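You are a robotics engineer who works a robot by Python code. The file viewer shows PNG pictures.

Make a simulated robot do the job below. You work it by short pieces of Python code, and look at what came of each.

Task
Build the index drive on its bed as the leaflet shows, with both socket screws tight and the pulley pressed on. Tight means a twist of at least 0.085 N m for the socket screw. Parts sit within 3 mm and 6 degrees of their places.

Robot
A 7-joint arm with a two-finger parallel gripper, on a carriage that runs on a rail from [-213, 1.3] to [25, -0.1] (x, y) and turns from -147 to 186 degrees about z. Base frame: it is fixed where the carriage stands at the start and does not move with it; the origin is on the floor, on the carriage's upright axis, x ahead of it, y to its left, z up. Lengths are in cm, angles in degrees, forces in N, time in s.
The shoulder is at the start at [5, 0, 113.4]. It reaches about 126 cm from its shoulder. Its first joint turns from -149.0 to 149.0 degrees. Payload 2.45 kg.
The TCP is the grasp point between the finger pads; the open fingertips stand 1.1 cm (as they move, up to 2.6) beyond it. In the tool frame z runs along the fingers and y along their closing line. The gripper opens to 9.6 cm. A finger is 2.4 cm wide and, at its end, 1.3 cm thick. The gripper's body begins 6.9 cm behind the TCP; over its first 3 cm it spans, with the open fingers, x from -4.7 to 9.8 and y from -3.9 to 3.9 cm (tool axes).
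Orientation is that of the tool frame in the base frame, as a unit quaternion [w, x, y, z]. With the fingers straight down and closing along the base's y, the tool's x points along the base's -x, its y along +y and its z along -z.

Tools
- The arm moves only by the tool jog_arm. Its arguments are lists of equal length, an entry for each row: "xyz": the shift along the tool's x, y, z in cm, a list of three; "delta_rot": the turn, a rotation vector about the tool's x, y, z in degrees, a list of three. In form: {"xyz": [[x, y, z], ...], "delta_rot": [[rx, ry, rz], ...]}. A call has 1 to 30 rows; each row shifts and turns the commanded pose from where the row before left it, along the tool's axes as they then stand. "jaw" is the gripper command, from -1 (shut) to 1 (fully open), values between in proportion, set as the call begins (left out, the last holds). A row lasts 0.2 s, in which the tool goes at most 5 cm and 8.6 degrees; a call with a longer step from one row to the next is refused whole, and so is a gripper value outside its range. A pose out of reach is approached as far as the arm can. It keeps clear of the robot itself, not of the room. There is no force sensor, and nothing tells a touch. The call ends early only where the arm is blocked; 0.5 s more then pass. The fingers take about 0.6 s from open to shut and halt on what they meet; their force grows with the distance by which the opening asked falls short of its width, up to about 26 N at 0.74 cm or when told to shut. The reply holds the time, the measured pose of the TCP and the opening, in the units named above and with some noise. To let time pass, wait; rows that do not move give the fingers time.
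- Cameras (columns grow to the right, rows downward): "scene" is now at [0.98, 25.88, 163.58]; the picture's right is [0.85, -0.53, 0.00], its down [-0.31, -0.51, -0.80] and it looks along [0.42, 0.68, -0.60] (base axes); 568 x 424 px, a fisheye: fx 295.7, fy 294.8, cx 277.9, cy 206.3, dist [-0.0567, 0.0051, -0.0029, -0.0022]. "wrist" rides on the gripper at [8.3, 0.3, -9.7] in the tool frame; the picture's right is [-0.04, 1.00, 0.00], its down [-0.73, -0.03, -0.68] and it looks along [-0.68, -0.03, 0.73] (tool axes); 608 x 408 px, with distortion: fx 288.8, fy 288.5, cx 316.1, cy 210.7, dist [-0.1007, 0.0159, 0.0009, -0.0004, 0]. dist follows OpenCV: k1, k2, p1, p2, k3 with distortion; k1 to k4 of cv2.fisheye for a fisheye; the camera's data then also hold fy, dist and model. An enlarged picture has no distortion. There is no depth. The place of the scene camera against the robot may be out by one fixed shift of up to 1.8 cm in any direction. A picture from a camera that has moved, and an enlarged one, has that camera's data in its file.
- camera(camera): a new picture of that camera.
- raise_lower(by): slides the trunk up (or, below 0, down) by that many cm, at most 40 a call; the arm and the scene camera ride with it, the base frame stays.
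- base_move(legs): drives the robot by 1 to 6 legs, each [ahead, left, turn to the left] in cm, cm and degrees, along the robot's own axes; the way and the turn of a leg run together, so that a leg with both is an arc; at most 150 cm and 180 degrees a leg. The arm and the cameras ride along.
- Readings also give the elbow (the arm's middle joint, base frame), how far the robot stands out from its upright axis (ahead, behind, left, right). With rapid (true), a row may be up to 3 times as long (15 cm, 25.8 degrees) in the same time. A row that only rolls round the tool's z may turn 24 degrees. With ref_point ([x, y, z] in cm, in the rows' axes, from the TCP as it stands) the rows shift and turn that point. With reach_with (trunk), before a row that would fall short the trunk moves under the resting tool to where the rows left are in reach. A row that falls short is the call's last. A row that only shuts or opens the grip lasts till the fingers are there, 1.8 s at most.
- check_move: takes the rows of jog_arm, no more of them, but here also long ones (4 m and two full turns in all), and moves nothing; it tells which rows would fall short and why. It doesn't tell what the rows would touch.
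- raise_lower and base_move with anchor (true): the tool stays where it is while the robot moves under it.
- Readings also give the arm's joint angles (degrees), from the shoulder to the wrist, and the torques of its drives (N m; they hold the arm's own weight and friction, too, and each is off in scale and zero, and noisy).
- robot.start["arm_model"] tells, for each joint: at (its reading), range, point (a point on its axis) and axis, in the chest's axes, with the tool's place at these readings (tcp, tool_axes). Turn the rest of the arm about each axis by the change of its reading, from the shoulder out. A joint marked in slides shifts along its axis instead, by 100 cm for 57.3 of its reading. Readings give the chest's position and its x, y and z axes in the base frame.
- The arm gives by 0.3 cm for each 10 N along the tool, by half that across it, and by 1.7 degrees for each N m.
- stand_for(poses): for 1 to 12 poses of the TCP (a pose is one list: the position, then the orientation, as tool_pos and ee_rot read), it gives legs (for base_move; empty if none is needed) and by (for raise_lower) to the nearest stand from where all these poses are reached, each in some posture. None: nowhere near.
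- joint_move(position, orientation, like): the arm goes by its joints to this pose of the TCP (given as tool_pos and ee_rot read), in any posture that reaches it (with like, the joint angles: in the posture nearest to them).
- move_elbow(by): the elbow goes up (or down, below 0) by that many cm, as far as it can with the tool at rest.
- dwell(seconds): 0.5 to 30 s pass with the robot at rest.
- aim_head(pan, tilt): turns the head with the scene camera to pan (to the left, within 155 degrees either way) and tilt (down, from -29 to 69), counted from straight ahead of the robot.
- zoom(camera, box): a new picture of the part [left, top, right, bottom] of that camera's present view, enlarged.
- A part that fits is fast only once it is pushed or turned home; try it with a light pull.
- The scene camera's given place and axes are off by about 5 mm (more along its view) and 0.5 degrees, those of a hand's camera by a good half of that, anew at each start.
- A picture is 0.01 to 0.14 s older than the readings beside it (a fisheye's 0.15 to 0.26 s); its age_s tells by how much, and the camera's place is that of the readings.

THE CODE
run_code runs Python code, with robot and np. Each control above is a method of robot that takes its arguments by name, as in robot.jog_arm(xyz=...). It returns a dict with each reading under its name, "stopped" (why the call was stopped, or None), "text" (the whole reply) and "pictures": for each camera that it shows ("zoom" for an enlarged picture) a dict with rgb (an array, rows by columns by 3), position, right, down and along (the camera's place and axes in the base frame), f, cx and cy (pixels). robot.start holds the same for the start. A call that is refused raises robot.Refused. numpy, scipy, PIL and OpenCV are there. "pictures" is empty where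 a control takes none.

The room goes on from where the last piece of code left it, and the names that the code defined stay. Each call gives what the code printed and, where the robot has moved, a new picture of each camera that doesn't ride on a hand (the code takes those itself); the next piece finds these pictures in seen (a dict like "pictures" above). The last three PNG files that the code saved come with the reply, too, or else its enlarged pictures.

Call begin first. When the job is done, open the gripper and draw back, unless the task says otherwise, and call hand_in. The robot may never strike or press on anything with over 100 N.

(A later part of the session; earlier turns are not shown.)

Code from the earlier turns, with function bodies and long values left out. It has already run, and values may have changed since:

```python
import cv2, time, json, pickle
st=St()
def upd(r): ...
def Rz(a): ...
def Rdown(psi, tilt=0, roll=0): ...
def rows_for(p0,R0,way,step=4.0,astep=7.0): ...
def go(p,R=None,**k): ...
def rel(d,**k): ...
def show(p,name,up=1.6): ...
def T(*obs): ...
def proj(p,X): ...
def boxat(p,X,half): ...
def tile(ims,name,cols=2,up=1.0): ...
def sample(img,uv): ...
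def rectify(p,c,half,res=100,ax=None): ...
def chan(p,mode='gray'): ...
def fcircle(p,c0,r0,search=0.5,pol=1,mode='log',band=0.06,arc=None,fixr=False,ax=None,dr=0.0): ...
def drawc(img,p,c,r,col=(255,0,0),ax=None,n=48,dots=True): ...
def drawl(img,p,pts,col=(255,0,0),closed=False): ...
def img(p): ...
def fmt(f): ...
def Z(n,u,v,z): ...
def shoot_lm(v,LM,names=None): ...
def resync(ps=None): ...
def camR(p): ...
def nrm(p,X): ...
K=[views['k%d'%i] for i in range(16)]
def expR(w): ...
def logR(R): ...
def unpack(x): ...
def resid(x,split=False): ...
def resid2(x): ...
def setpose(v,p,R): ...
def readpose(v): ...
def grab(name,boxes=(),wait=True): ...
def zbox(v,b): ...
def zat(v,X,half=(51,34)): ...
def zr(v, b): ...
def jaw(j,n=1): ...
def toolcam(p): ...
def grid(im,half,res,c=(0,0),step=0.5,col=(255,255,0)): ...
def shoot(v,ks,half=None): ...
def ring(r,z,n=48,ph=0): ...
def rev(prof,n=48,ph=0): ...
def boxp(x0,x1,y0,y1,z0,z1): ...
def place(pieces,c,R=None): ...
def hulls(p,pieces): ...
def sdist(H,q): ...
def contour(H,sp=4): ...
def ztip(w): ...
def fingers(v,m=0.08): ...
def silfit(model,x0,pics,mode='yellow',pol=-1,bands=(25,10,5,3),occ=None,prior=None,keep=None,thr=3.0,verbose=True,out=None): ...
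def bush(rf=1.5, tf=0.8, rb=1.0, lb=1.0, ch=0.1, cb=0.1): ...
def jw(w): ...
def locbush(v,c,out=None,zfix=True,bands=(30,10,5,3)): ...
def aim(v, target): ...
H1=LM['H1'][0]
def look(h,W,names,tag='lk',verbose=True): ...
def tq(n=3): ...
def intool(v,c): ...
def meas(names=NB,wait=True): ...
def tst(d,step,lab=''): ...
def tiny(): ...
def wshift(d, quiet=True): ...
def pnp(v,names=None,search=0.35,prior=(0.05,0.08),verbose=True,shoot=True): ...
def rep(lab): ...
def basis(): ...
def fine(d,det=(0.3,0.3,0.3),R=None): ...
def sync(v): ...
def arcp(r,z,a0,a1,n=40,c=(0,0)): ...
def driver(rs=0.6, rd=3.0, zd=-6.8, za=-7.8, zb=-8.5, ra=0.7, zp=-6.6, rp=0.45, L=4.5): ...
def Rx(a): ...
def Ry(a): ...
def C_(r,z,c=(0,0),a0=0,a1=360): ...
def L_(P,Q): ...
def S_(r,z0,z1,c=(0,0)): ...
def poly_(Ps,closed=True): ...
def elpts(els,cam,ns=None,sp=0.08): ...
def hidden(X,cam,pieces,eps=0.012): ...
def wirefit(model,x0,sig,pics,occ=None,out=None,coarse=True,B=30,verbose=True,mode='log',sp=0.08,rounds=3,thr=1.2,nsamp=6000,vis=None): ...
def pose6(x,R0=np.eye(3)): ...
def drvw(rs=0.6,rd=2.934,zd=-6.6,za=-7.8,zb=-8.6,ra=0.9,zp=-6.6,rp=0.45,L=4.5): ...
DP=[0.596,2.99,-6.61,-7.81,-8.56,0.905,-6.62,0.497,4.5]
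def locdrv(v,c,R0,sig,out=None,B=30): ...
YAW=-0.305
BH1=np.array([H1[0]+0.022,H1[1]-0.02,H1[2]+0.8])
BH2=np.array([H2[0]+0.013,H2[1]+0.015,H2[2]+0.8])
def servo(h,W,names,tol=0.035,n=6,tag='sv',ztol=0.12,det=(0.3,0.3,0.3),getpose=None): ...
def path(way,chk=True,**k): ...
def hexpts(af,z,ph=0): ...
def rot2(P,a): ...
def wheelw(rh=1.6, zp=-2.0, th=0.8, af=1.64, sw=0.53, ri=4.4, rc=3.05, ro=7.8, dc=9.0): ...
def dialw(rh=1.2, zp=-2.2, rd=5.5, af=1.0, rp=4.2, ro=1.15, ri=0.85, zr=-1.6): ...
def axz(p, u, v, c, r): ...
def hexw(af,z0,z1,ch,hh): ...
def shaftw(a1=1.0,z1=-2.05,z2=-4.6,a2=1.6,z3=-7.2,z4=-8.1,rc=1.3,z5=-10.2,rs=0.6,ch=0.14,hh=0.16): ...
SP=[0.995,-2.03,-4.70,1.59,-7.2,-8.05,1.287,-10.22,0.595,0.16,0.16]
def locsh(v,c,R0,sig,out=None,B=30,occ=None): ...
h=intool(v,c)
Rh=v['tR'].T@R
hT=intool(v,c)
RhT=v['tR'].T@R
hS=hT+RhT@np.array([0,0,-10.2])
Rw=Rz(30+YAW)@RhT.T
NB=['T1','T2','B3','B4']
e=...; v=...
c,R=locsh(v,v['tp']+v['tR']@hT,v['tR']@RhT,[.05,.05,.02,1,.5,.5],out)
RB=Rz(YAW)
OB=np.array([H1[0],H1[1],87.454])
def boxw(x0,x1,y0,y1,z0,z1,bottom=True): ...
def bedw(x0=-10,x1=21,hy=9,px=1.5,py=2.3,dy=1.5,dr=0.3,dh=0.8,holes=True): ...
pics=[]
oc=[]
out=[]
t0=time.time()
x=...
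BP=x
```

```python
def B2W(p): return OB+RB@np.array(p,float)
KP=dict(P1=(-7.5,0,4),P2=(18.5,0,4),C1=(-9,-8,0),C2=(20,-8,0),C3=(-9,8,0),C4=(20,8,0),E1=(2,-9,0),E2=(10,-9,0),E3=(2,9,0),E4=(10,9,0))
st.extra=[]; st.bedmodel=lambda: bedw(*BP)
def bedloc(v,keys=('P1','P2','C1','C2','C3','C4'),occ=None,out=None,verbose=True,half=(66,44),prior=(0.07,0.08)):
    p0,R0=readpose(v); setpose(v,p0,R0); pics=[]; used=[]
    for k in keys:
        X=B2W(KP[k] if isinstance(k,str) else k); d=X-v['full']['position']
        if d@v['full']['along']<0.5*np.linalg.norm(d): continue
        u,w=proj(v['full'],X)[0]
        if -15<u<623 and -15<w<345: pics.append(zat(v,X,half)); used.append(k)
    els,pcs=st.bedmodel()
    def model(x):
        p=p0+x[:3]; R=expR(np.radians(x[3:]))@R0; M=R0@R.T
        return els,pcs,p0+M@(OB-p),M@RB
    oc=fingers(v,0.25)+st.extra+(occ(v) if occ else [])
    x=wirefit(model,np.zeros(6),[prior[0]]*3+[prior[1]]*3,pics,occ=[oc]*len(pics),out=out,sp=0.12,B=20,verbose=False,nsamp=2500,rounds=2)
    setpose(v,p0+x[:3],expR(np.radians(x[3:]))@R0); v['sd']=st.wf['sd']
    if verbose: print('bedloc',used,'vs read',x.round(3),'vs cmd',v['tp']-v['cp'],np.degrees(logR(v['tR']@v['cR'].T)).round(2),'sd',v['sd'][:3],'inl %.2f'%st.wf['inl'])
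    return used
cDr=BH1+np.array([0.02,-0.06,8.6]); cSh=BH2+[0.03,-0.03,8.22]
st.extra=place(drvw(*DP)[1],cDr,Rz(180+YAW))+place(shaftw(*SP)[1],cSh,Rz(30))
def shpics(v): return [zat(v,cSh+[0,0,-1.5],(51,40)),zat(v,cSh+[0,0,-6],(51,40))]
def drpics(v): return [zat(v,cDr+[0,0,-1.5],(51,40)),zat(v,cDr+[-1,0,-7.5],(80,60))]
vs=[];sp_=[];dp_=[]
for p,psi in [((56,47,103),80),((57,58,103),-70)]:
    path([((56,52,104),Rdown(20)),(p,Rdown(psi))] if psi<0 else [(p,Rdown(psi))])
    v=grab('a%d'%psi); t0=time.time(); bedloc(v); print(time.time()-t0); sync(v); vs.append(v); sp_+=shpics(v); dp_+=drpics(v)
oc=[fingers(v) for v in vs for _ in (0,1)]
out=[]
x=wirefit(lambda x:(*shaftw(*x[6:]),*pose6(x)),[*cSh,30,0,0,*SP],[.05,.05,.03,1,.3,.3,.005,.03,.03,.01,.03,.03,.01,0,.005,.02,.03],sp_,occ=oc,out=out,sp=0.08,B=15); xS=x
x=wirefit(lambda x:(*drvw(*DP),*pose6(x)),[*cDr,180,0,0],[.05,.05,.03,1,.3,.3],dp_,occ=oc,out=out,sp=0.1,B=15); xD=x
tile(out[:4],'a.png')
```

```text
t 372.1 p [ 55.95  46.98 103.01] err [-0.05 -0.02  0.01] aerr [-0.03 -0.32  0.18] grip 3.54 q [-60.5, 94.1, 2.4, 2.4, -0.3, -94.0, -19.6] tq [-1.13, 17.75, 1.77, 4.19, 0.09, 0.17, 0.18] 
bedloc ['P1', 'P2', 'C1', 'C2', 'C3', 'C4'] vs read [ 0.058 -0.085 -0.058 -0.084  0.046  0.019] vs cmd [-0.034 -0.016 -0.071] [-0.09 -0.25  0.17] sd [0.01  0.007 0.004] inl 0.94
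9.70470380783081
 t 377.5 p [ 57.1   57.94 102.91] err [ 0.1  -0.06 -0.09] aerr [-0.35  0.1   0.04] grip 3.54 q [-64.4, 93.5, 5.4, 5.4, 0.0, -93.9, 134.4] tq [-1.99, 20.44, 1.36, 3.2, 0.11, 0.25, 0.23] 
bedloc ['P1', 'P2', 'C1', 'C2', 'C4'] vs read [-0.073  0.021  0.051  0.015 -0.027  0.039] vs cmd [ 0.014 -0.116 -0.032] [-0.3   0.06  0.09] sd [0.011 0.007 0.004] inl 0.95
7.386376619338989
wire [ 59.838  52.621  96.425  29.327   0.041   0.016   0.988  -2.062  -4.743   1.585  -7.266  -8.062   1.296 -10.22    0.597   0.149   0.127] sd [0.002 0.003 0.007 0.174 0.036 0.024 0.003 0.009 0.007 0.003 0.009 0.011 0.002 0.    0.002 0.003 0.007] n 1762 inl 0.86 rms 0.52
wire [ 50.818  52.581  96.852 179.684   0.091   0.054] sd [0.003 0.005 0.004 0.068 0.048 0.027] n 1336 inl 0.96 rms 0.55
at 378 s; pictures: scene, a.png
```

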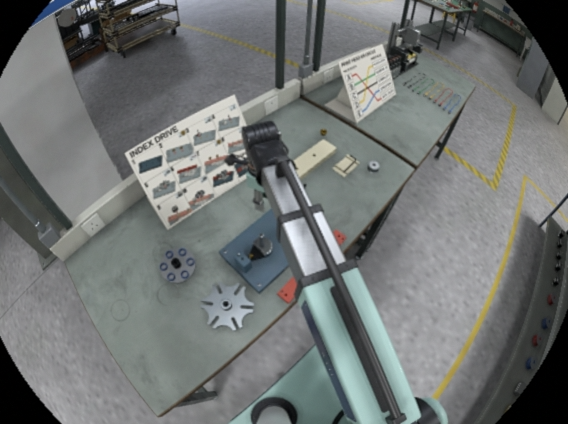

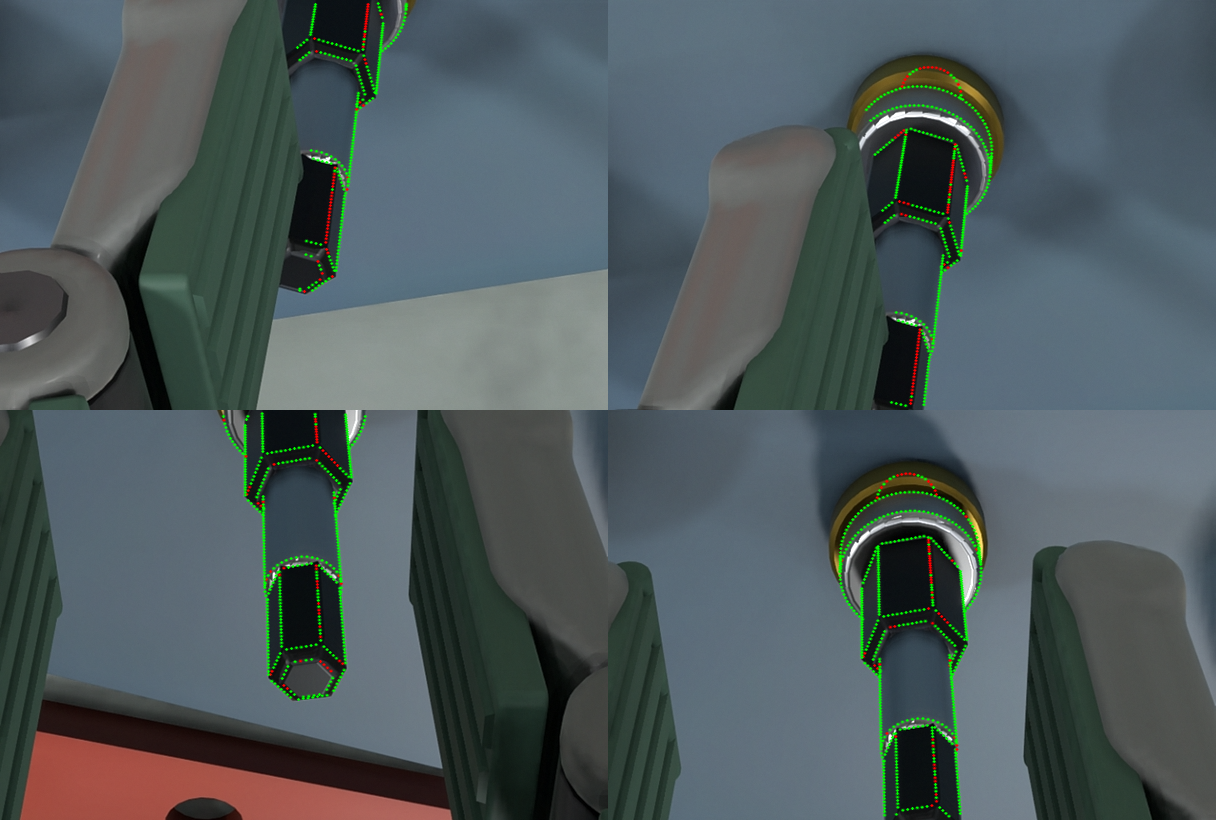

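```python
SP=list(xS[6:]); cSh=xS[:3].copy(); cDr=xD[:3].copy()
WP=[1.595,-1.8,1.0,1.665,0.544,4.53,3.035,7.838,9.0]
def locwh(v,c,R0,sig,out=None,B=25,occ=None):
    c=np.array(c); t=lambda x,y,z: c+v['tR']@np.array([x,y,z])
    zs_=[zat(v,t(0,0,0.3),(62,48)),zat(v,t(1.0,4.7,1.8),(105,105)),zat(v,t(1.0,-4.7,1.8),(105,105))]
    x=wirefit(lambda x:(*wheelw(*WP),*pose6(x,R0)),[*c,0,0,0],sig,zs_,occ=[fingers(v,0.15)+(occ or [])]*3,out=out,sp=0.08,B=B)
    c,R=pose6(x,R0); print('  in tool',intool(v,c),'axis',v['tR'].T@R[:,2],'yaw',np.degrees(np.arctan2(R[1,0],R[0,0])).round(2)); return c,R
cW=np.array([31.319,47.486,87.77]); R72=Rdown(72)
path([((50,54,104),Rdown(0)),((cW[0],cW[1]+1,103),R72),((cW[0],cW[1],93),R72)],jaw=jw(5.0))
v=grab('g'); sync(v); out=[]; c,R=locwh(v,cW,Rz(11.93),[.1,.1,.06,.3,0,0],out)
go((c[0],c[1],c[2]+1.0),R72,step=1.0)
v=grab('g'); sync(v); out=[]; c,R=locwh(v,c,R,[.1,.1,.06,.3,0,0],out)
tile(out+[v['full']],'a.png')
```

```text
t 383.3 p [31.38 47.68 93.02] err [0.061 0.194 0.02 ] aerr [ 0.27 -0.37 -0.07] grip 5.0 q [-87.7, 82.8, 0.6, 0.6, -0.3, -82.5, 15.9] tq [-1.51, 15.18, -7.18, -2.86, 0.14, 0.26, 0.2] 
wire [31.418 47.568 87.791 -0.033  0.     0.   ] sd [0.002 0.003 0.006 0.018 0.    0.   ] n 1925 inl 0.93 rms 0.49
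  in tool [ 0.116 -0.128  5.18 ] axis [-0.007 -0.004 -1.   ] yaw 11.9
 t 385.4 p [31.43 47.61 88.82] err [0.012 0.042 0.029] aerr [-0.09 -0.07 -0.14] grip 5.0 q [-87.3, 77.9, 0.8, 0.8, 0.0, -78.0, 15.5] tq [-1.81, 15.32, -10.2, -4.42, 0.05, 0.24, 0.25] 
wire [31.434 47.549 87.744 -0.057  0.     0.   ] sd [0.002 0.003 0.004 0.019 0.    0.   ] n 1502 inl 0.94 rms 0.46
  in tool [0.06  0.018 0.991] axis [ 0.001 -0.    -1.   ] yaw 11.84
at 386 s; pictures: scene, a.png
```

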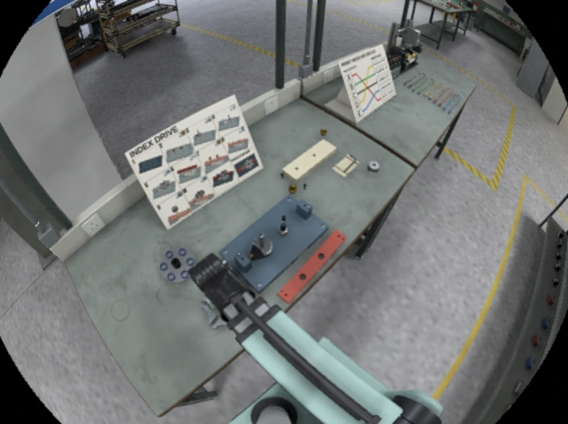

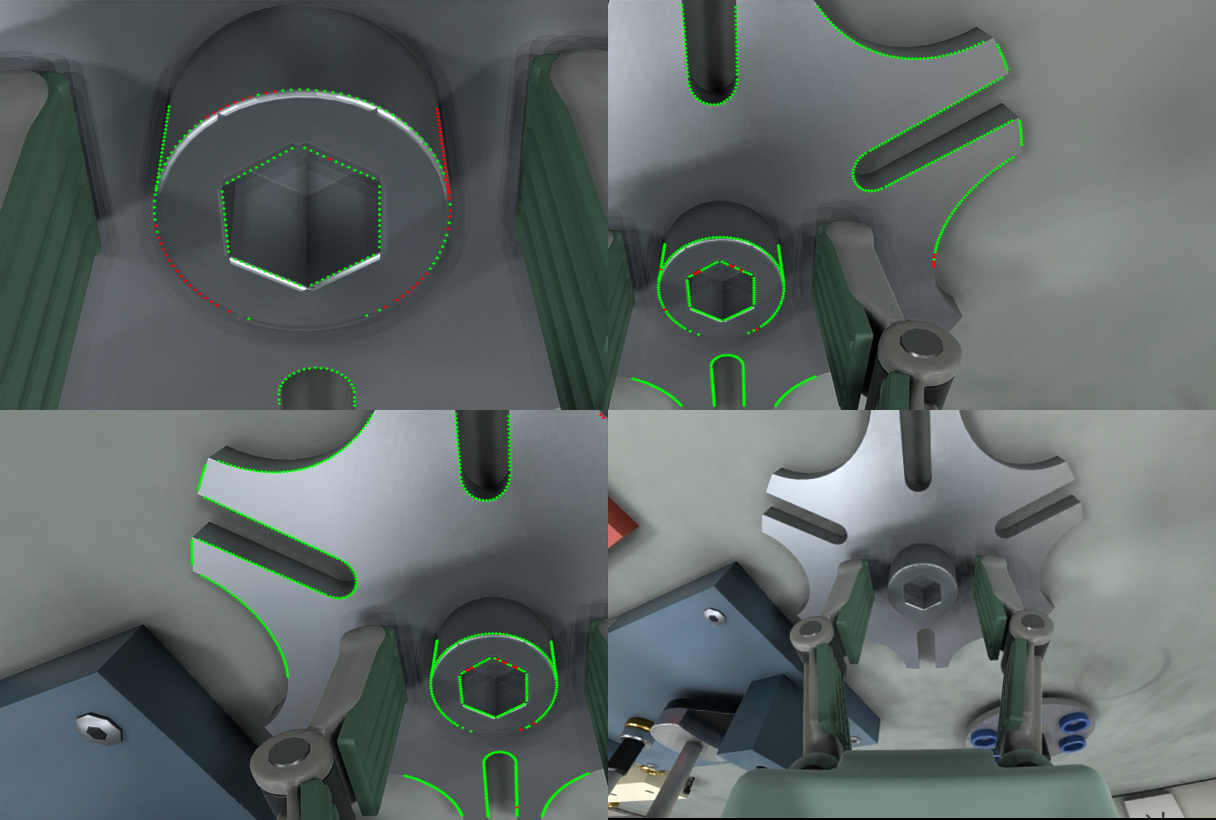

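```python
print(tq()); print(jaw(jw(3.7)),jaw(-1))
rel((0,0,1.2),step=0.3); print(tq())
v=grab('g'); out=[]; c,R=locwh(v,v['tp']+v['tR']@np.array([0.06,0.02,0.99]),R,[.06,.06,.06,.5,1,1],out); hW=intool(v,c); RhW=v['tR'].T@R
tile(out+[v['full']],'a.png')
```

```text
[ -1.827  15.36  -10.687  -4.717   0.043   0.193   0.187]
3.75 2.89
 t 389.9 p [31.33 47.56 89.94] err [-0.139 -0.041  0.005] aerr [-0.05 -0.06 -0.03] grip 2.89 q [-87.3, 79.3, 0.7, 0.7, 0.0, -79.4, 15.5] tq [-0.78, 20.88, -11.09, -7.19, 0.11, 0.11, 0.3] 
[ -1.527  19.973 -10.857  -6.14    0.117   0.19    0.153]
wire [31.364 47.502 88.951  0.055 -0.07  -0.042] sd [0.002 0.003 0.005 0.022 0.054 0.044] n 1205 inl 0.93 rms 0.45
  in tool [0.058 0.012 1.004] axis [-0.     0.001 -1.   ] yaw 11.89
at 392 s; pictures: scene, a.png
```

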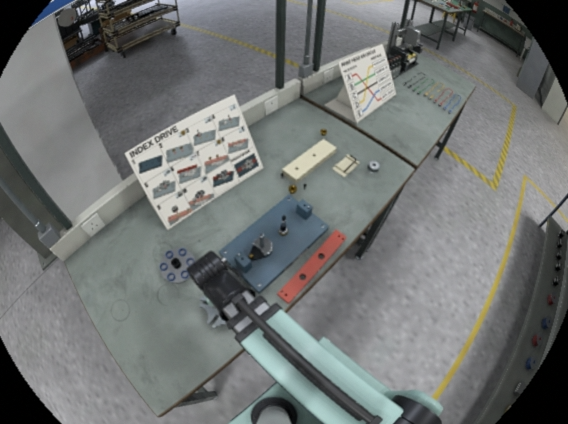

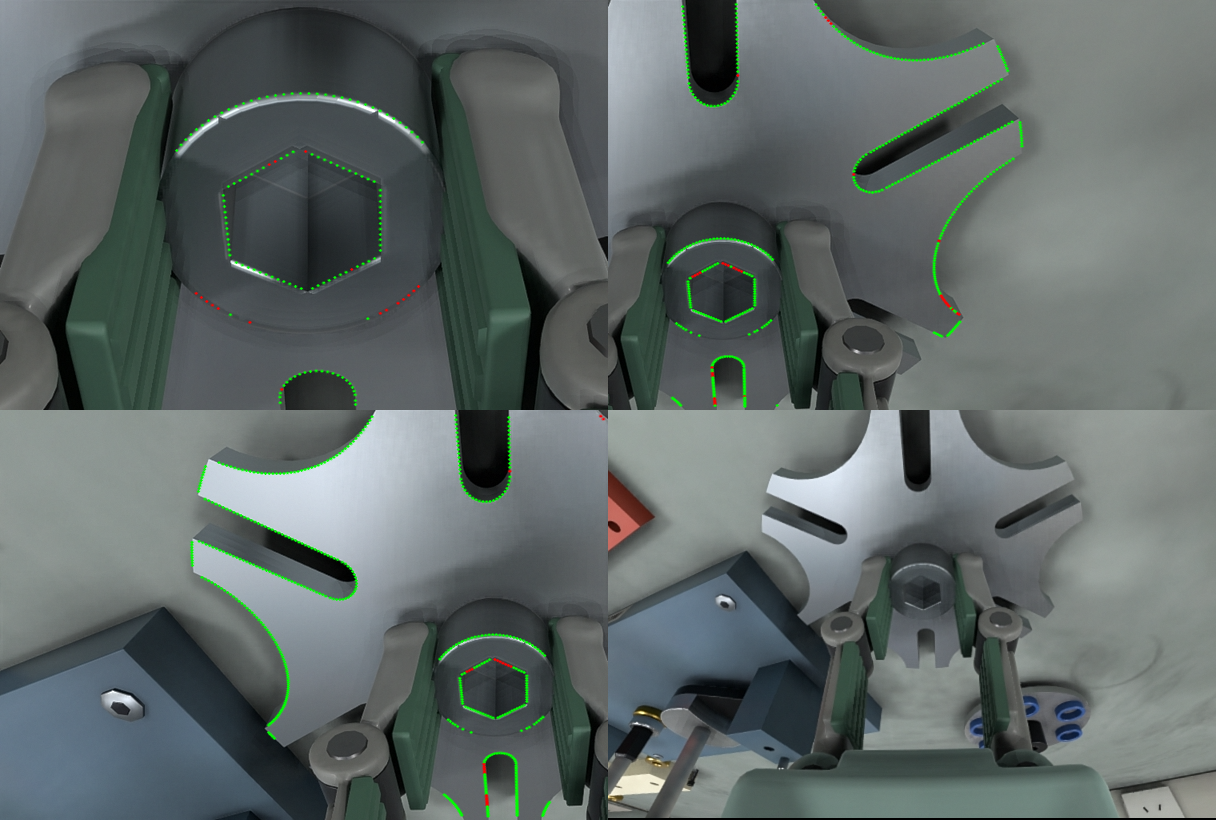

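```python
sync(v); RWt=Rz(30.19); Rw=RWt@RhW.T
path([((st.cp[0],st.cp[1],103),None)],step=1.5)
path([((cSh[0],cSh[1],103),Rw)],step=2,astep=3)
def whocc(v): return place([rev([(7.9,-1.75),(7.9,-2.8)],24),rev([(1.7,0),(1.7,-1.8)],24)],v['tp']+v['tR']@hW,v['tR']@RhW)
v=grab('g'); out=[]; bedloc(v,occ=whocc,out=out); sync(v); o2=[]
c,R=locwh(v,v['tp']+v['tR']@hW,v['tR']@RhW,[.06,.06,.06,.5,1,1],o2); hW=intool(v,c); RhW=v['tR'].T@R; print(c-cSh)
tile(out+[v['full']],'a.png',cols=3,up=0.8)
```

```text
t 394.3 p [ 31.5   47.65 103.16] err [0.107 0.097 0.16 ] aerr [-0.06 -0.09 -0.08] grip 2.89 q [-87.1, 94.9, 0.6, 0.6, 0.0, -94.9, 15.3] tq [-0.88, 19.76, 2.06, 5.08, 0.1, 0.07, 0.14] 
 t 397.7 p [ 60.06  52.81 102.94] err [ 0.222  0.189 -0.06 ] aerr [ 0.06  0.17 -0.07] grip 2.89 q [-59.6, 93.6, 4.4, 4.4, 0.4, -93.5, -30.4] tq [-1.41, 26.25, 1.64, 3.63, 0.0, 0.26, 0.13] 
bedloc ['P1', 'P2', 'C3', 'C4'] vs read [ 0.005 -0.018  0.008  0.036 -0.058  0.117] vs cmd [ 0.167  0.17  -0.122] [0.27 0.11 0.01] sd [0.014 0.021 0.016] inl 0.98
wire [ 59.992  52.74  101.872   0.003  -0.075   0.059] sd [0.002 0.003 0.005 0.022 0.053 0.044] n 1205 inl 0.97 rms 0.44
  in tool [0.055 0.01  1.006] axis [-0.002  0.    -1.   ] yaw 30.2
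[0.154 0.12  5.447]
at 398 s; pictures: scene, a.png
```

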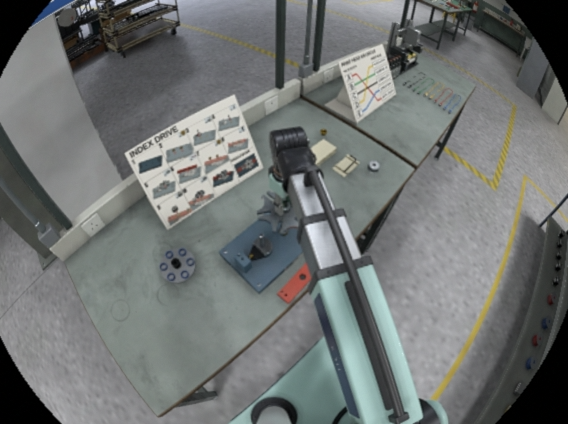

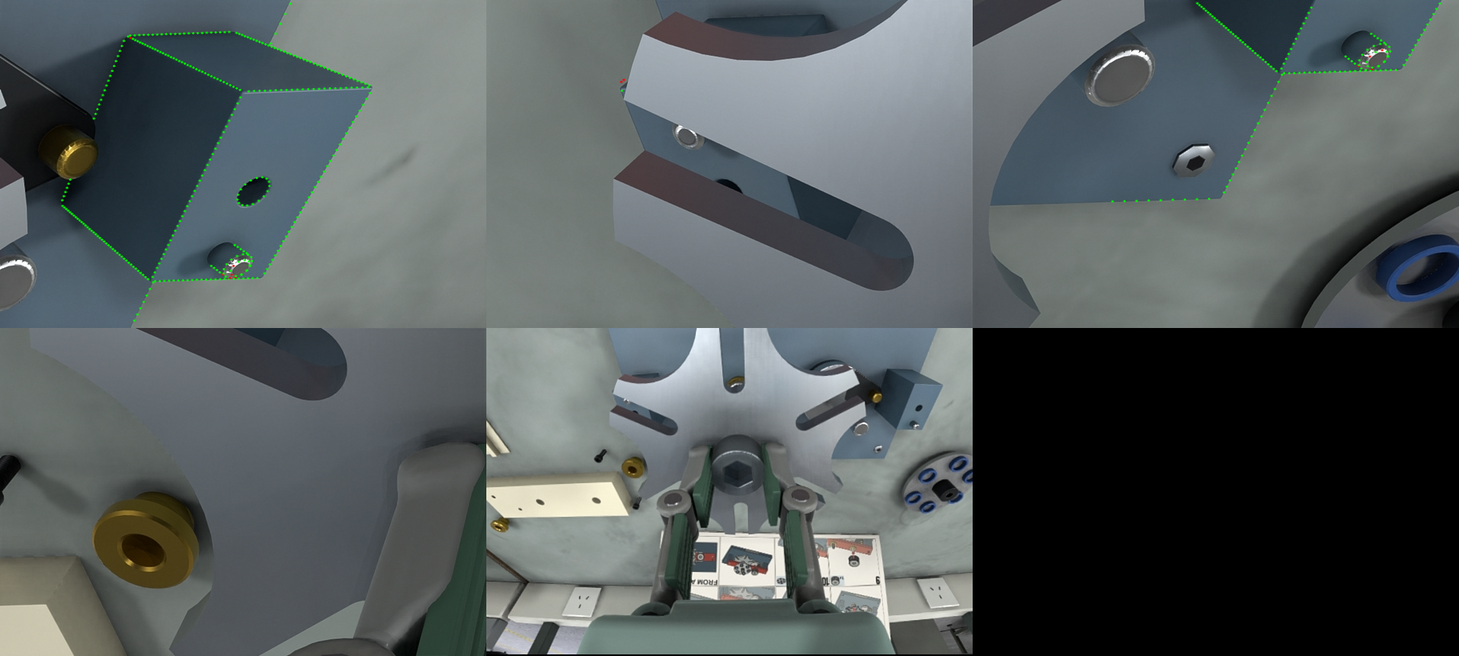

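```python
def servo2(h,W,loc,Rh=None,Rt=None,tol=0.035,atol=0.25,n=6,ztol=0.15,det=(0.3,0.3,0.3),tag='sv'):
    for i in range(n+1):
        v=grab(tag); loc(v); W_=np.array(W(v) if callable(W) else W)
        e=W_-(v['tp']+v['tR']@np.array(h)); ea=np.zeros(3) if Rh is None else np.degrees(logR(Rt@(v['tR']@Rh).T))
        print(' servo err',e,'ang',ea.round(2),'sd',v['sd'][:3]); sync(v)
        k=1+0.08*i
        if i==n or (np.linalg.norm(e[:2])<tol*k and abs(e[2])<ztol and np.all(np.abs(ea)<np.array(atol)*k)): break
        d=np.sign(e)*np.maximum(np.abs(e)*0.55,np.abs(e)-0.035)
        Rn=expR(np.radians(ea*0.8))@st.cR; d=d+(st.cR-Rn)@np.array(h)
        fine(d,det,Rn)
    return v,e,ea
def look2(h,W,loc,Rh=None,Rt=None,tag='lk'):
    v=grab(tag); loc(v); e=np.array(W)-(v['tp']+v['tR']@np.array(h)); ea=np.zeros(3) if Rh is None else np.degrees(logR(Rt@(v['tR']@Rh).T))
    print(' target - part',e,'ang',ea.round(2),'actual-cmd',v['tp']-v['cp'],'tq',st.last['joint torques'],'grip',st.last['grip_width']); return v,e,ea
KW=['P1','P2','C3',(21,-5,0),(21,6,0),(-3,9,0)]
locW=lambda v: bedloc(v,keys=KW,occ=whocc,verbose=False)
hWb=hW+RhW@np.array([0,0,-2.72]); Rw=RWt@RhW.T
go(cSh+[0,0,0.6]-Rw@hWb,Rw,step=0.6)
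v,e,ea=servo2(hWb,cSh+[0,0,0.5],locW,RhW,RWt,tol=0.07,atol=0.4)
print(tq())
rel((0,0,-1.3),step=0.15,quiet=True); v,e,ea=look2(hWb,cSh+[0,0,-4.3],locW,RhW,RWt)
show(v['full'],'a.png')
```

```text
t 399.4 p [ 59.92  52.63 100.75] err [ 0.072 -0.044 -0.001] aerr [-0.66  0.23 -0.07] grip 2.89 q [-59.8, 91.6, 4.3, 4.3, 0.0, -92.1, -30.2] tq [-1.27, 25.42, -0.17, 2.0, 0.01, 0.08, 0.13] 
 servo err [ 0.088  0.137 -0.067] ang [ 0.53 -0.26  0.15] sd [0.012 0.006 0.005]
 servo err [ 0.019  0.033 -0.058] ang [0.16 0.06 0.14] sd [0.012 0.006 0.005]
[-1.023 26.04  -0.357  2.67   0.033  0.187  0.213]
 target - part [-0.012  0.025 -3.537] ang [0.18 0.06 0.15] actual-cmd [ 0.03   0.009 -0.021] tq [-1.43, 26.26, -1.35, 1.99, 0.06, 0.05, 0.15] grip 2.89
at 407 s; pictures: scene, a.png
```

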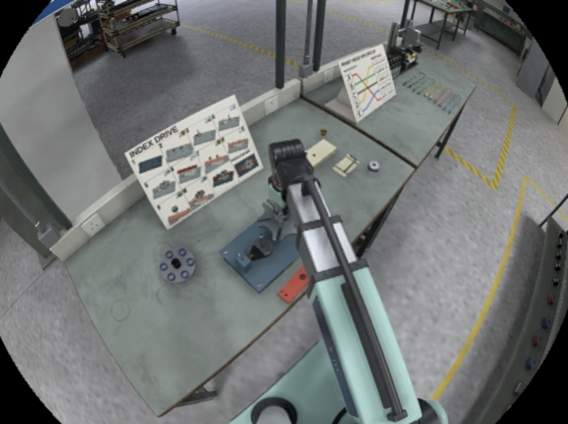

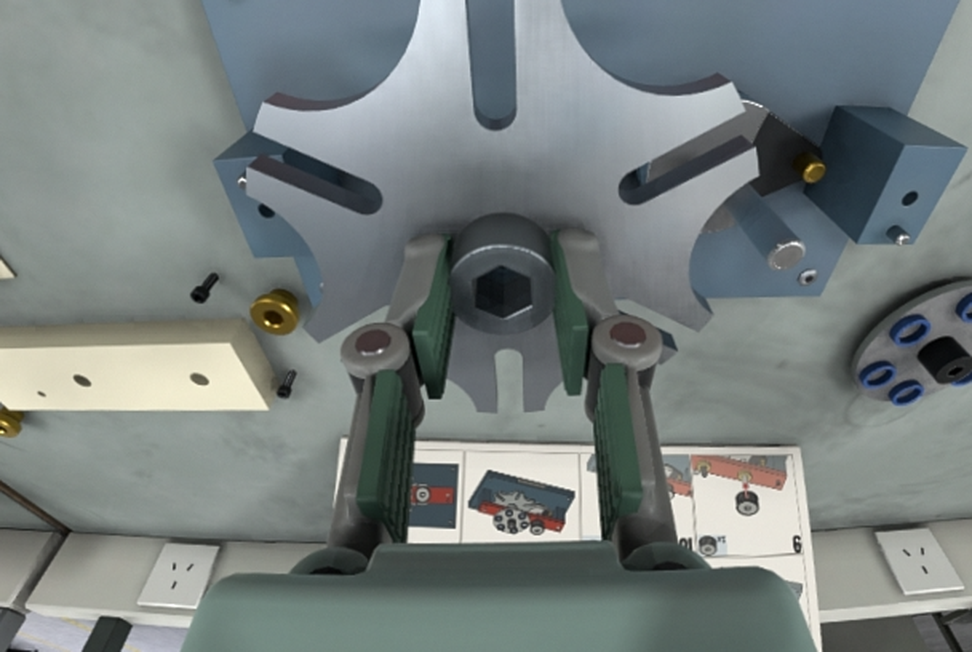

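```python
rel((0,0,-1.8),step=0.15,quiet=True); v,e,ea=look2(hWb,cSh+[0,0,-4.3],locW,RhW,RWt)
if np.linalg.norm(e[:2])<0.15:
    rel((e[0]*0.5,e[1]*0.5,e[2]),step=0.15,quiet=True); v,e,ea=look2(hWb,cSh+[0,0,-4.3],locW,RhW,RWt)
o2=[]; c,R=locwh(v,v['tp']+v['tR']@hW,v['tR']@RhW,[.06,.06,.06,.5,1,1],o2); hW=intool(v,c); RhW=v['tR'].T@R; hWb=hW+RhW@np.array([0,0,-2.72])
print(cSh-(v['tp']+v['tR']@hWb))
tile([v['full'],o2[0]],'a.png',up=1.2)
```

```text
target - part [-0.038  0.046 -1.791] ang [0.21 0.05 0.14] actual-cmd [ 0.057 -0.01   0.033] tq [-1.47, 25.78, -3.05, 0.4, 0.06, 0.19, 0.26] grip 2.89
 target - part [0.039 0.031 0.024] ang [0.23 0.04 0.14] actual-cmd [-0.001 -0.017  0.009] tq [-1.63, 26.28, -4.61, -0.57, 0.05, 0.23, 0.23] grip 2.89
wire [59.793 52.6   94.824  0.007  0.004 -0.034] sd [0.002 0.003 0.005 0.022 0.053 0.043] n 1204 inl 0.97 rms 0.47
  in tool [0.055 0.013 1.004] axis [-0.002  0.001 -1.   ] yaw 30.06
[0.041 0.031 4.322]
at 413 s; pictures: scene, a.png
```

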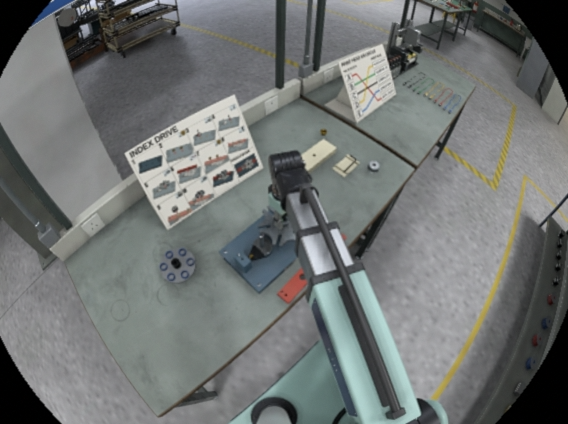

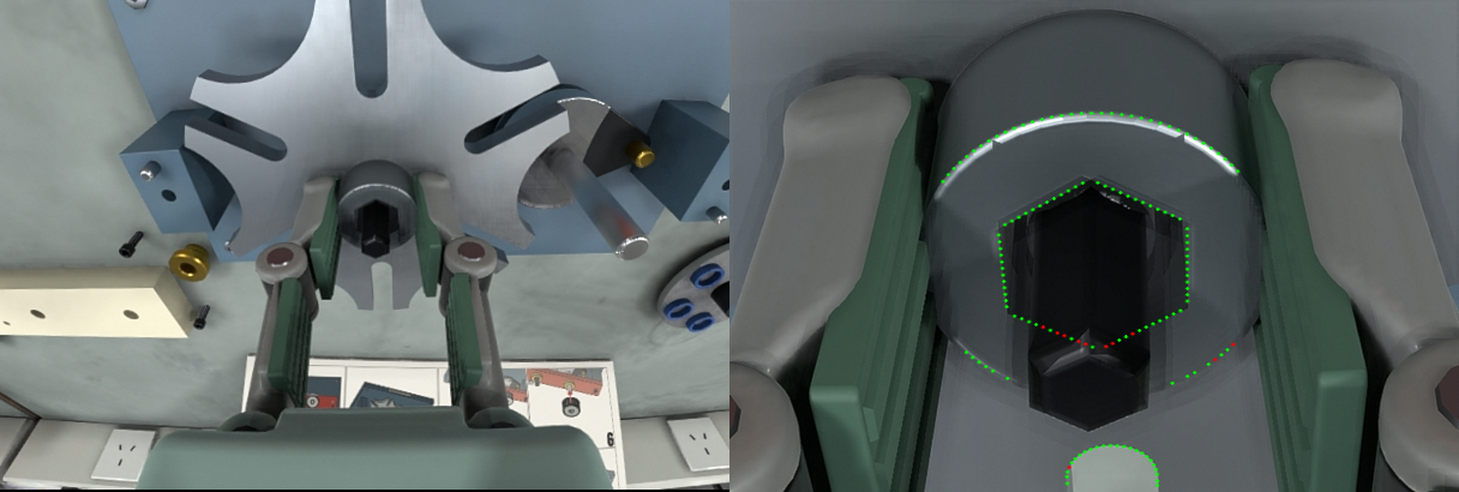

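```python
def arcoff(v):
    c=v['tp']+v['tR']@(hWb+RhW@rot2([9,0,0],150)); return c-np.array([50.812,52.591,90.25])
rel((0,0,-0.8),step=0.1,quiet=True); print(tq()); v,e,ea=look2(hWb,cSh+[0,0,-7.2],locW,RhW,RWt); print('arc',arcoff(v))
if abs(v['tp'][2]-v['cp'][2])<0.15:
    rel((0,0,-0.8),step=0.1,quiet=True); print(tq()); v,e,ea=look2(hWb,cSh+[0,0,-7.2],locW,RhW,RWt); print('arc',arcoff(v))
show(v['full'],'a.png')
```

```text
[-1.243 25.91  -4.307 -0.857  0.02   0.253  0.143]
 target - part [-0.026 -0.01  -2.137] ang [ 0.2   0.02 -0.35] actual-cmd [0.069 0.022 0.068] tq [-0.99, 25.83, -4.53, -0.55, 0.05, 0.29, 0.2] grip 2.89
arc [ 0.052 -0.046  1.109]
[-1.637 26.017 -6.213 -2.16   0.043  0.107  0.173]
 target - part [ 0.022  0.024 -1.32 ] ang [ 0.18  0.05 -0.35] actual-cmd [ 0.019 -0.013  0.051] tq [-1.68, 26.67, -5.73, -2.29, 0.15, 0.18, 0.21] grip 2.89
arc [ 0.004 -0.08   0.287]
at 421 s; pictures: scene, a.png
```

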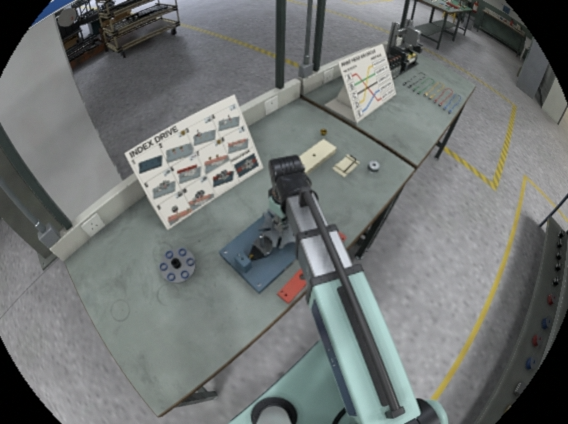

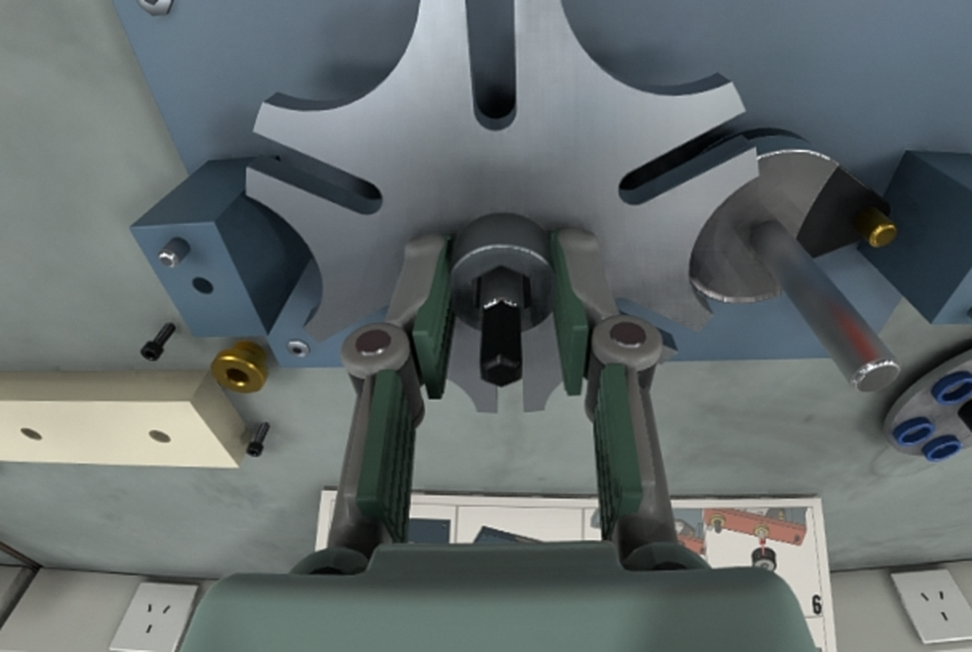

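```python
def yawby(a,over=1.5):
    R1=Rz(a-over)@st.cR; R2=Rz(a)@st.cR
    xyz,rot,p,R=rows_for(st.cp,st.cR,[(st.cp,R1),(st.cp,R1),(st.cp,R2)])
    upd(robot.jog_arm(xyz=xyz,delta_rot=rot)); st.cR=R
for i in range(4):
    a=arcoff(v)[1]
    if abs(a)<0.025: break
    yawby(np.degrees(a/9)); v,e,ea=look2(hWb,cSh+[0,0,-7.2],locW,RhW,RWt); print('arc',arcoff(v))
if abs(arcoff(v)[1])<0.04:
    rel((0,0,-0.7),step=0.1,quiet=True); print(tq()); v,e,ea=look2(hWb,cSh+[0,0,-7.2],locW,RhW,RWt); print('arc',arcoff(v))
show(zat(v,(51.8,52.6,90.2),(90,75)),'a.png')
```

```text
target - part [-0.033  0.018 -1.243] ang [0.15 0.06 0.49] actual-cmd [ 0.075 -0.009 -0.026] tq [-1.81, 25.49, -6.09, -1.78, -0.01, 0.1, 0.15] grip 2.89
arc [0.059 0.059 0.209]
 target - part [-0.017  0.    -1.349] ang [ 0.18  0.04 -0.06] actual-cmd [0.06  0.011 0.08 ] tq [-1.13, 26.31, -6.35, -0.95, -0.03, 0.23, 0.37] grip 2.89
arc [ 0.043 -0.01   0.318]
[-1.347 26.123 -6.367 -2.59   0.08   0.19   0.217]
 target - part [-0.012 -0.009 -0.592] ang [ 0.19  0.04 -0.06] actual-cmd [0.054 0.02  0.023] tq [-1.58, 25.92, -7.24, -3.04, 0.1, 0.14, 0.28] grip 2.89
arc [ 0.038 -0.    -0.439]
at 428 s; pictures: scene, a.png
```

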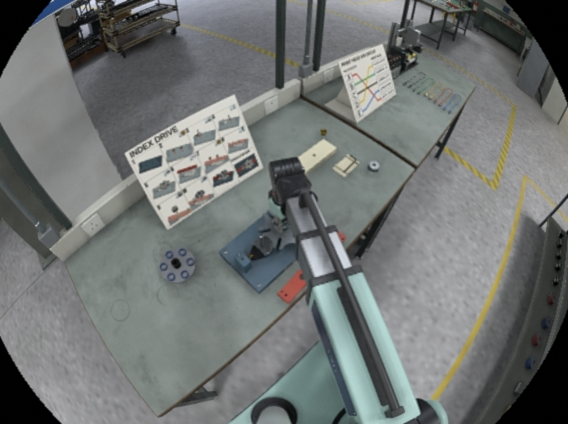

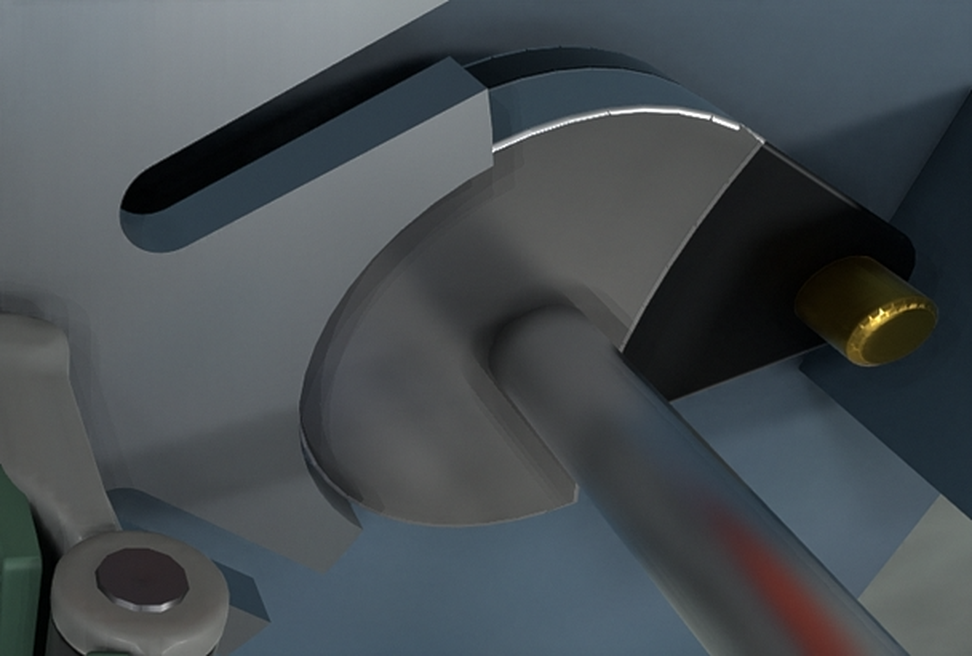

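```python
rel((0,0,-0.9),step=0.1,quiet=True); print(tq()); v,e,ea=look2(hWb,cSh+[0,0,-7.2],locW,RhW,RWt)
cWs=v['tp']+v['tR']@hW
jaw(jw(3.6)); jaw(jw(5.0)); rel((0,0,2),step=0.5,quiet=True); rel((0,0,7),step=2,quiet=True)
st.extra=place(drvw(*DP)[1],cDr,Rz(180+YAW))+place(shaftw(*SP)[1],cSh,Rz(30))+place([rev([(7.9,-1.75),(7.9,-2.8)],24),rev([(1.7,0),(1.7,-1.8)],24)],cWs)
jaw(1)
v=grab('a1'); bedloc(v); sync(v); out=[]
zz=[zat(v,cWs+[0,0,-1],(120,90))]
x=wirefit(lambda x:(*wheelw(*WP),*pose6(x)),[*cWs,30.2,0,0],[.05,.05,.06,.5,.3,.3],zz,occ=[fingers(v)+st.extra[:-2]],out=out,B=15); cWs=x[:3].copy()
xD=wirefit(lambda x:(*drvw(*DP),*pose6(x)),[*cDr,180,0,0],[.05,.05,.03,1,.3,.3],drpics(v),occ=[fingers(v)+st.extra[-2:]]*2,out=out,sp=0.1,B=15)
tile([v['full'],out[0]],'a.png',up=1.2)
```

```text
[-1.827 20.973 -8.593 -4.583  0.19  -0.38   0.207]
 target - part [0.006 0.047 0.032] ang [ 0.11  0.12 -0.06] actual-cmd [ 0.032 -0.041  0.3  ] tq [-1.21, 20.72, -7.57, -3.94, 0.23, -0.36, 0.19] grip 2.89
bedloc ['P1', 'P2', 'C3', 'C4'] vs read [-0.031 -0.067 -0.002  0.066  0.1   -0.015] vs cmd [-0.006 -0.102  0.052] [0.05 0.03 0.35] sd [0.009 0.006 0.004] inl 0.95
wire [59.838 52.581 91.873 30.258 -0.026 -0.033] sd [0.004 0.004 0.009 0.026 0.074 0.078] n 1227 inl 0.99 rms 0.33
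wire [ 50.82   52.573  96.888 179.764   0.069  -0.076] sd [0.006 0.006 0.01  0.052 0.034 0.029] n 876 inl 0.92 rms 0.54
at 437 s; pictures: scene, a.png
```

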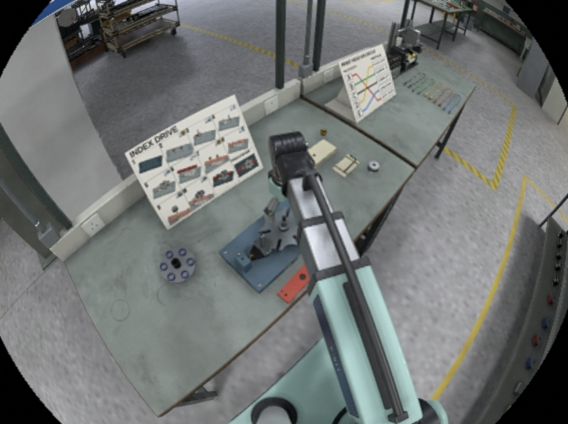

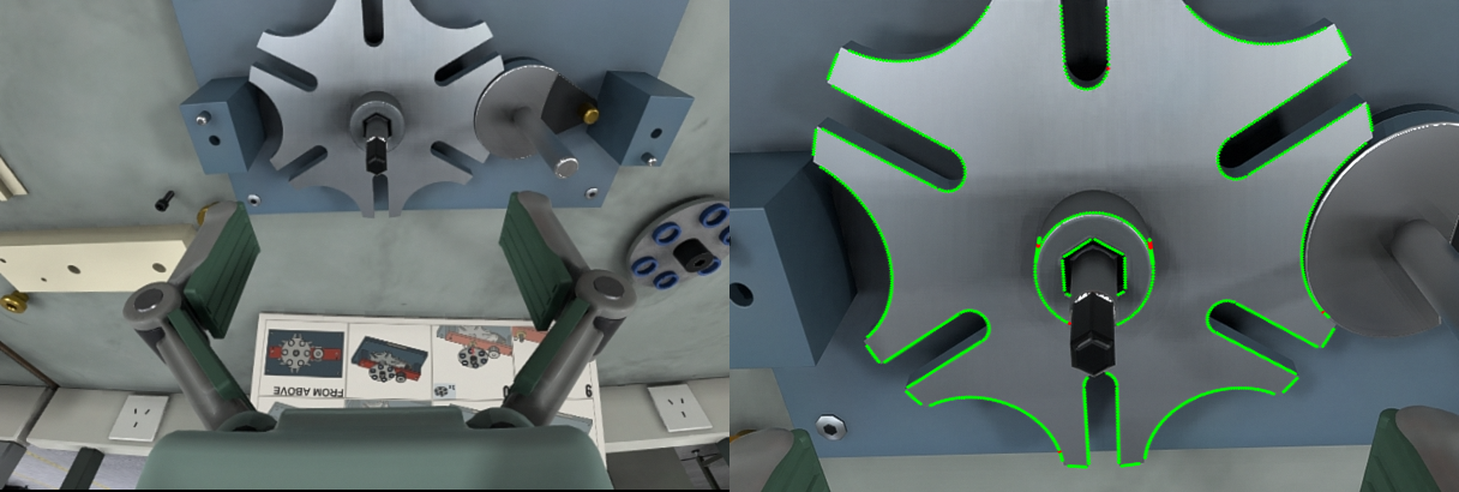

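```python
def brw(hl=14.4,hw=2.2,th=1.2,rb=1.035,rs=0.335):
    els=[]
    for y in(-hw,hw):
        for z_ in (0,-th):
            for a,b in((-hl,-5),(-5,5),(5,hl)): els.append(L_((a,y,z_),(b,y,z_)))
    for x_ in(-hl,hl):
        for z_ in (0,-th): els.append(L_((x_,-hw,z_),(x_,hw,z_)))
    els+=[C_(rb,0,(-5.5,0)),C_(rb,0,(3.5,0))]+[C_(rs,0,c) for c in((-13,0),(13,0),(-13,1.5),(13,-1.5))]
    return els,[boxp(-hl,hl,-hw,hw,-th,0)]
pics=[];oc=[]
for i in (1,3,4,5,6,7,8,11,12,13):
    for k in ('G1','G2','G3','G4'):
        if k in K[i]['obs']: pics.append(K[i]['lm'][k]); oc.append(fingers(K[i],0.3)+place(bedw(*BP)[1],OB,RB))
out=[]
x=wirefit(lambda x:(*brw(*x[6:]),*pose6(x)),[58.777,38.553,86.26,2.97,0,0,14.4,2.2,1.2,1.035,0.335],[.01,.01,.01,.03,0,0,.1,.1,.05,.01,.01],pics,occ=oc,out=out,sp=0.1,B=20,nsamp=2000); xB=x; BRP=list(x[6:])
def locbr(v,c,R0,sig,out=None,B=25,occ=None):
    c=np.array(c); zs_=[zat(v,c+R0@np.array(q),h) for q,h in [((-4.6,0,0),(100,67)),((2.5,0,0),(66,44)),((12.5,0,0),(51,34))]]
    x=wirefit(lambda x:(*brw(*BRP),*pose6(x,R0)),[*c,0,0,0],sig,zs_,occ=[fingers(v,0.15)+(occ or [])]*3,out=out,sp=0.08,B=B)
    c,R=pose6(x,R0); print('  in tool',intool(v,c),'axis',v['tR'].T@R[:,2],'yaw',np.degrees(np.arctan2(R[1,0],R[0,0])).round(2)); return c,R
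cB=xB[:3].copy(); Rg=Rdown(xB[3])
path([((59,50,104),Rdown(45)),((cB[0],cB[1],103),Rg),((cB[0],cB[1],92),Rg)],jaw=jw(5.8))
v=grab('g'); sync(v); o2=[]; c,R=locbr(v,cB,Rz(xB[3]),[.1,.1,.05,.2,0,0],o2)
tile(o2+[v['full']],'a.png')
```

```text
wire [58.78  38.553 86.263  2.969  0.     0.    14.396  2.199  1.173  1.026  0.331] sd [0.001 0.001 0.001 0.003 0.    0.    0.002 0.001 0.002 0.001 0.001] n 7377 inl 0.99 rms 0.36
 t 440.6 p [58.65 38.62 91.98] err [-0.13   0.067 -0.02 ] aerr [ 0.12 -0.11  0.24] grip 5.8 q [-52.6, 81.7, 0.9, 0.9, 0.1, -81.5, 49.5] tq [-1.0, 15.6, -7.86, -3.09, 0.12, 0.25, 0.1] 
wire [58.689 38.577 86.305  0.013  0.     0.   ] sd [0.004 0.001 0.004 0.011 0.    0.   ] n 590 inl 1.00 rms 0.33
  in tool [-0.01  -0.055  5.693] axis [-0.003  0.004 -1.   ] yaw 2.98
at 441 s; pictures: scene, a.png
```

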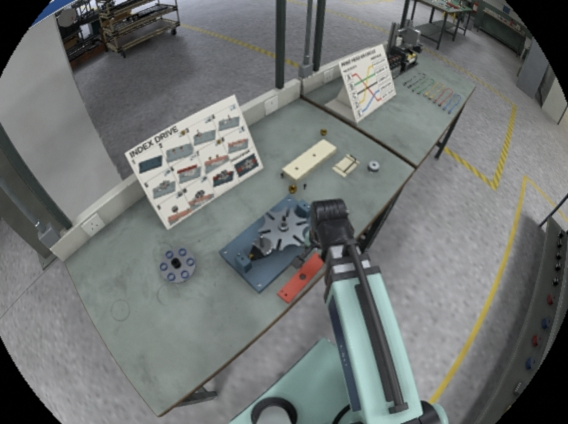

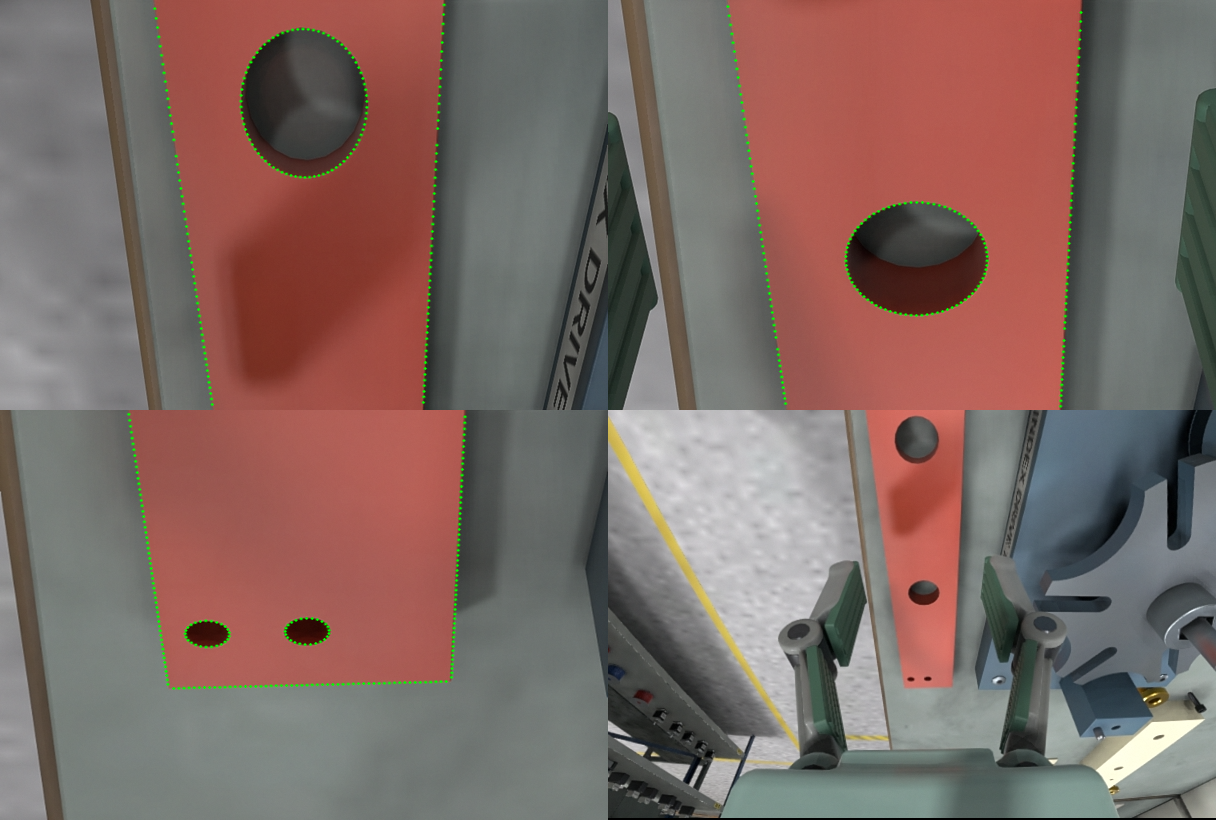

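```python
go((c[0]+0.05,c[1],c[2]+1.46),Rg,step=0.8,jaw=jw(5.4))
v=grab('g'); sync(v); o2=[]; c,R=locbr(v,c,R,[.1,.1,.05,.2,0,0],o2); h=intool(v,c)
print(tq()); print(jaw(jw(4.8)),jaw(-1)); print(tq())
rel((0,0,1.2),step=0.3); print(tq())
v=grab('g'); out=[]; c,R=locbr(v,v['tp']+v['tR']@(h*[1,0,1]),R,[.06,.06,.06,.5,1,1],out); hBr=intool(v,c); RhBr=v['tR'].T@R
tile(out+[v['full']],'a.png')
```

```text
t 442.8 p [58.92 38.66 87.65] err [ 0.181  0.083 -0.115] aerr [-0.12  0.11 -0.33] grip 5.4 q [-52.5, 76.9, 1.2, 1.2, 0.1, -77.1, 49.8] tq [-0.57, 15.43, -11.23, -5.0, 0.32, 0.13, 0.22] 
wire [58.829 38.581 86.303 -0.041  0.     0.   ] sd [0.003 0.001 0.003 0.009 0.    0.   ] n 557 inl 1.00 rms 0.41
  in tool [0.087 0.017 1.349] axis [ 0.004 -0.002 -1.   ] yaw 2.94
[ -1.11   15.827 -11.027  -5.477   0.107   0.143   0.273]
4.82 4.39
[ -0.987  15.84  -10.557  -5.31    0.14    0.177   0.21 ]
 t 449.4 p [59.01 38.51 88.81] err [ 0.089 -0.06  -0.042] aerr [-0.01  0.01 -0.02] grip 4.39 q [-52.4, 78.3, 1.1, 1.1, 0.2, -78.5, 49.8] tq [-1.07, 18.2, -10.51, -5.62, 0.03, 0.11, 0.2] 
[ -1.253  17.74  -10.79   -5.143   0.093   0.21    0.2  ]
wire [58.902 38.579 87.423  0.005  0.098 -0.082] sd [0.003 0.001 0.006 0.009 0.108 0.022] n 516 inl 1.00 rms 0.34
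  in tool [0.085 0.012 1.37 ] axis [ 0.005 -0.003 -1.   ] yaw 2.95
at 451 s; pictures: scene, a.png
```

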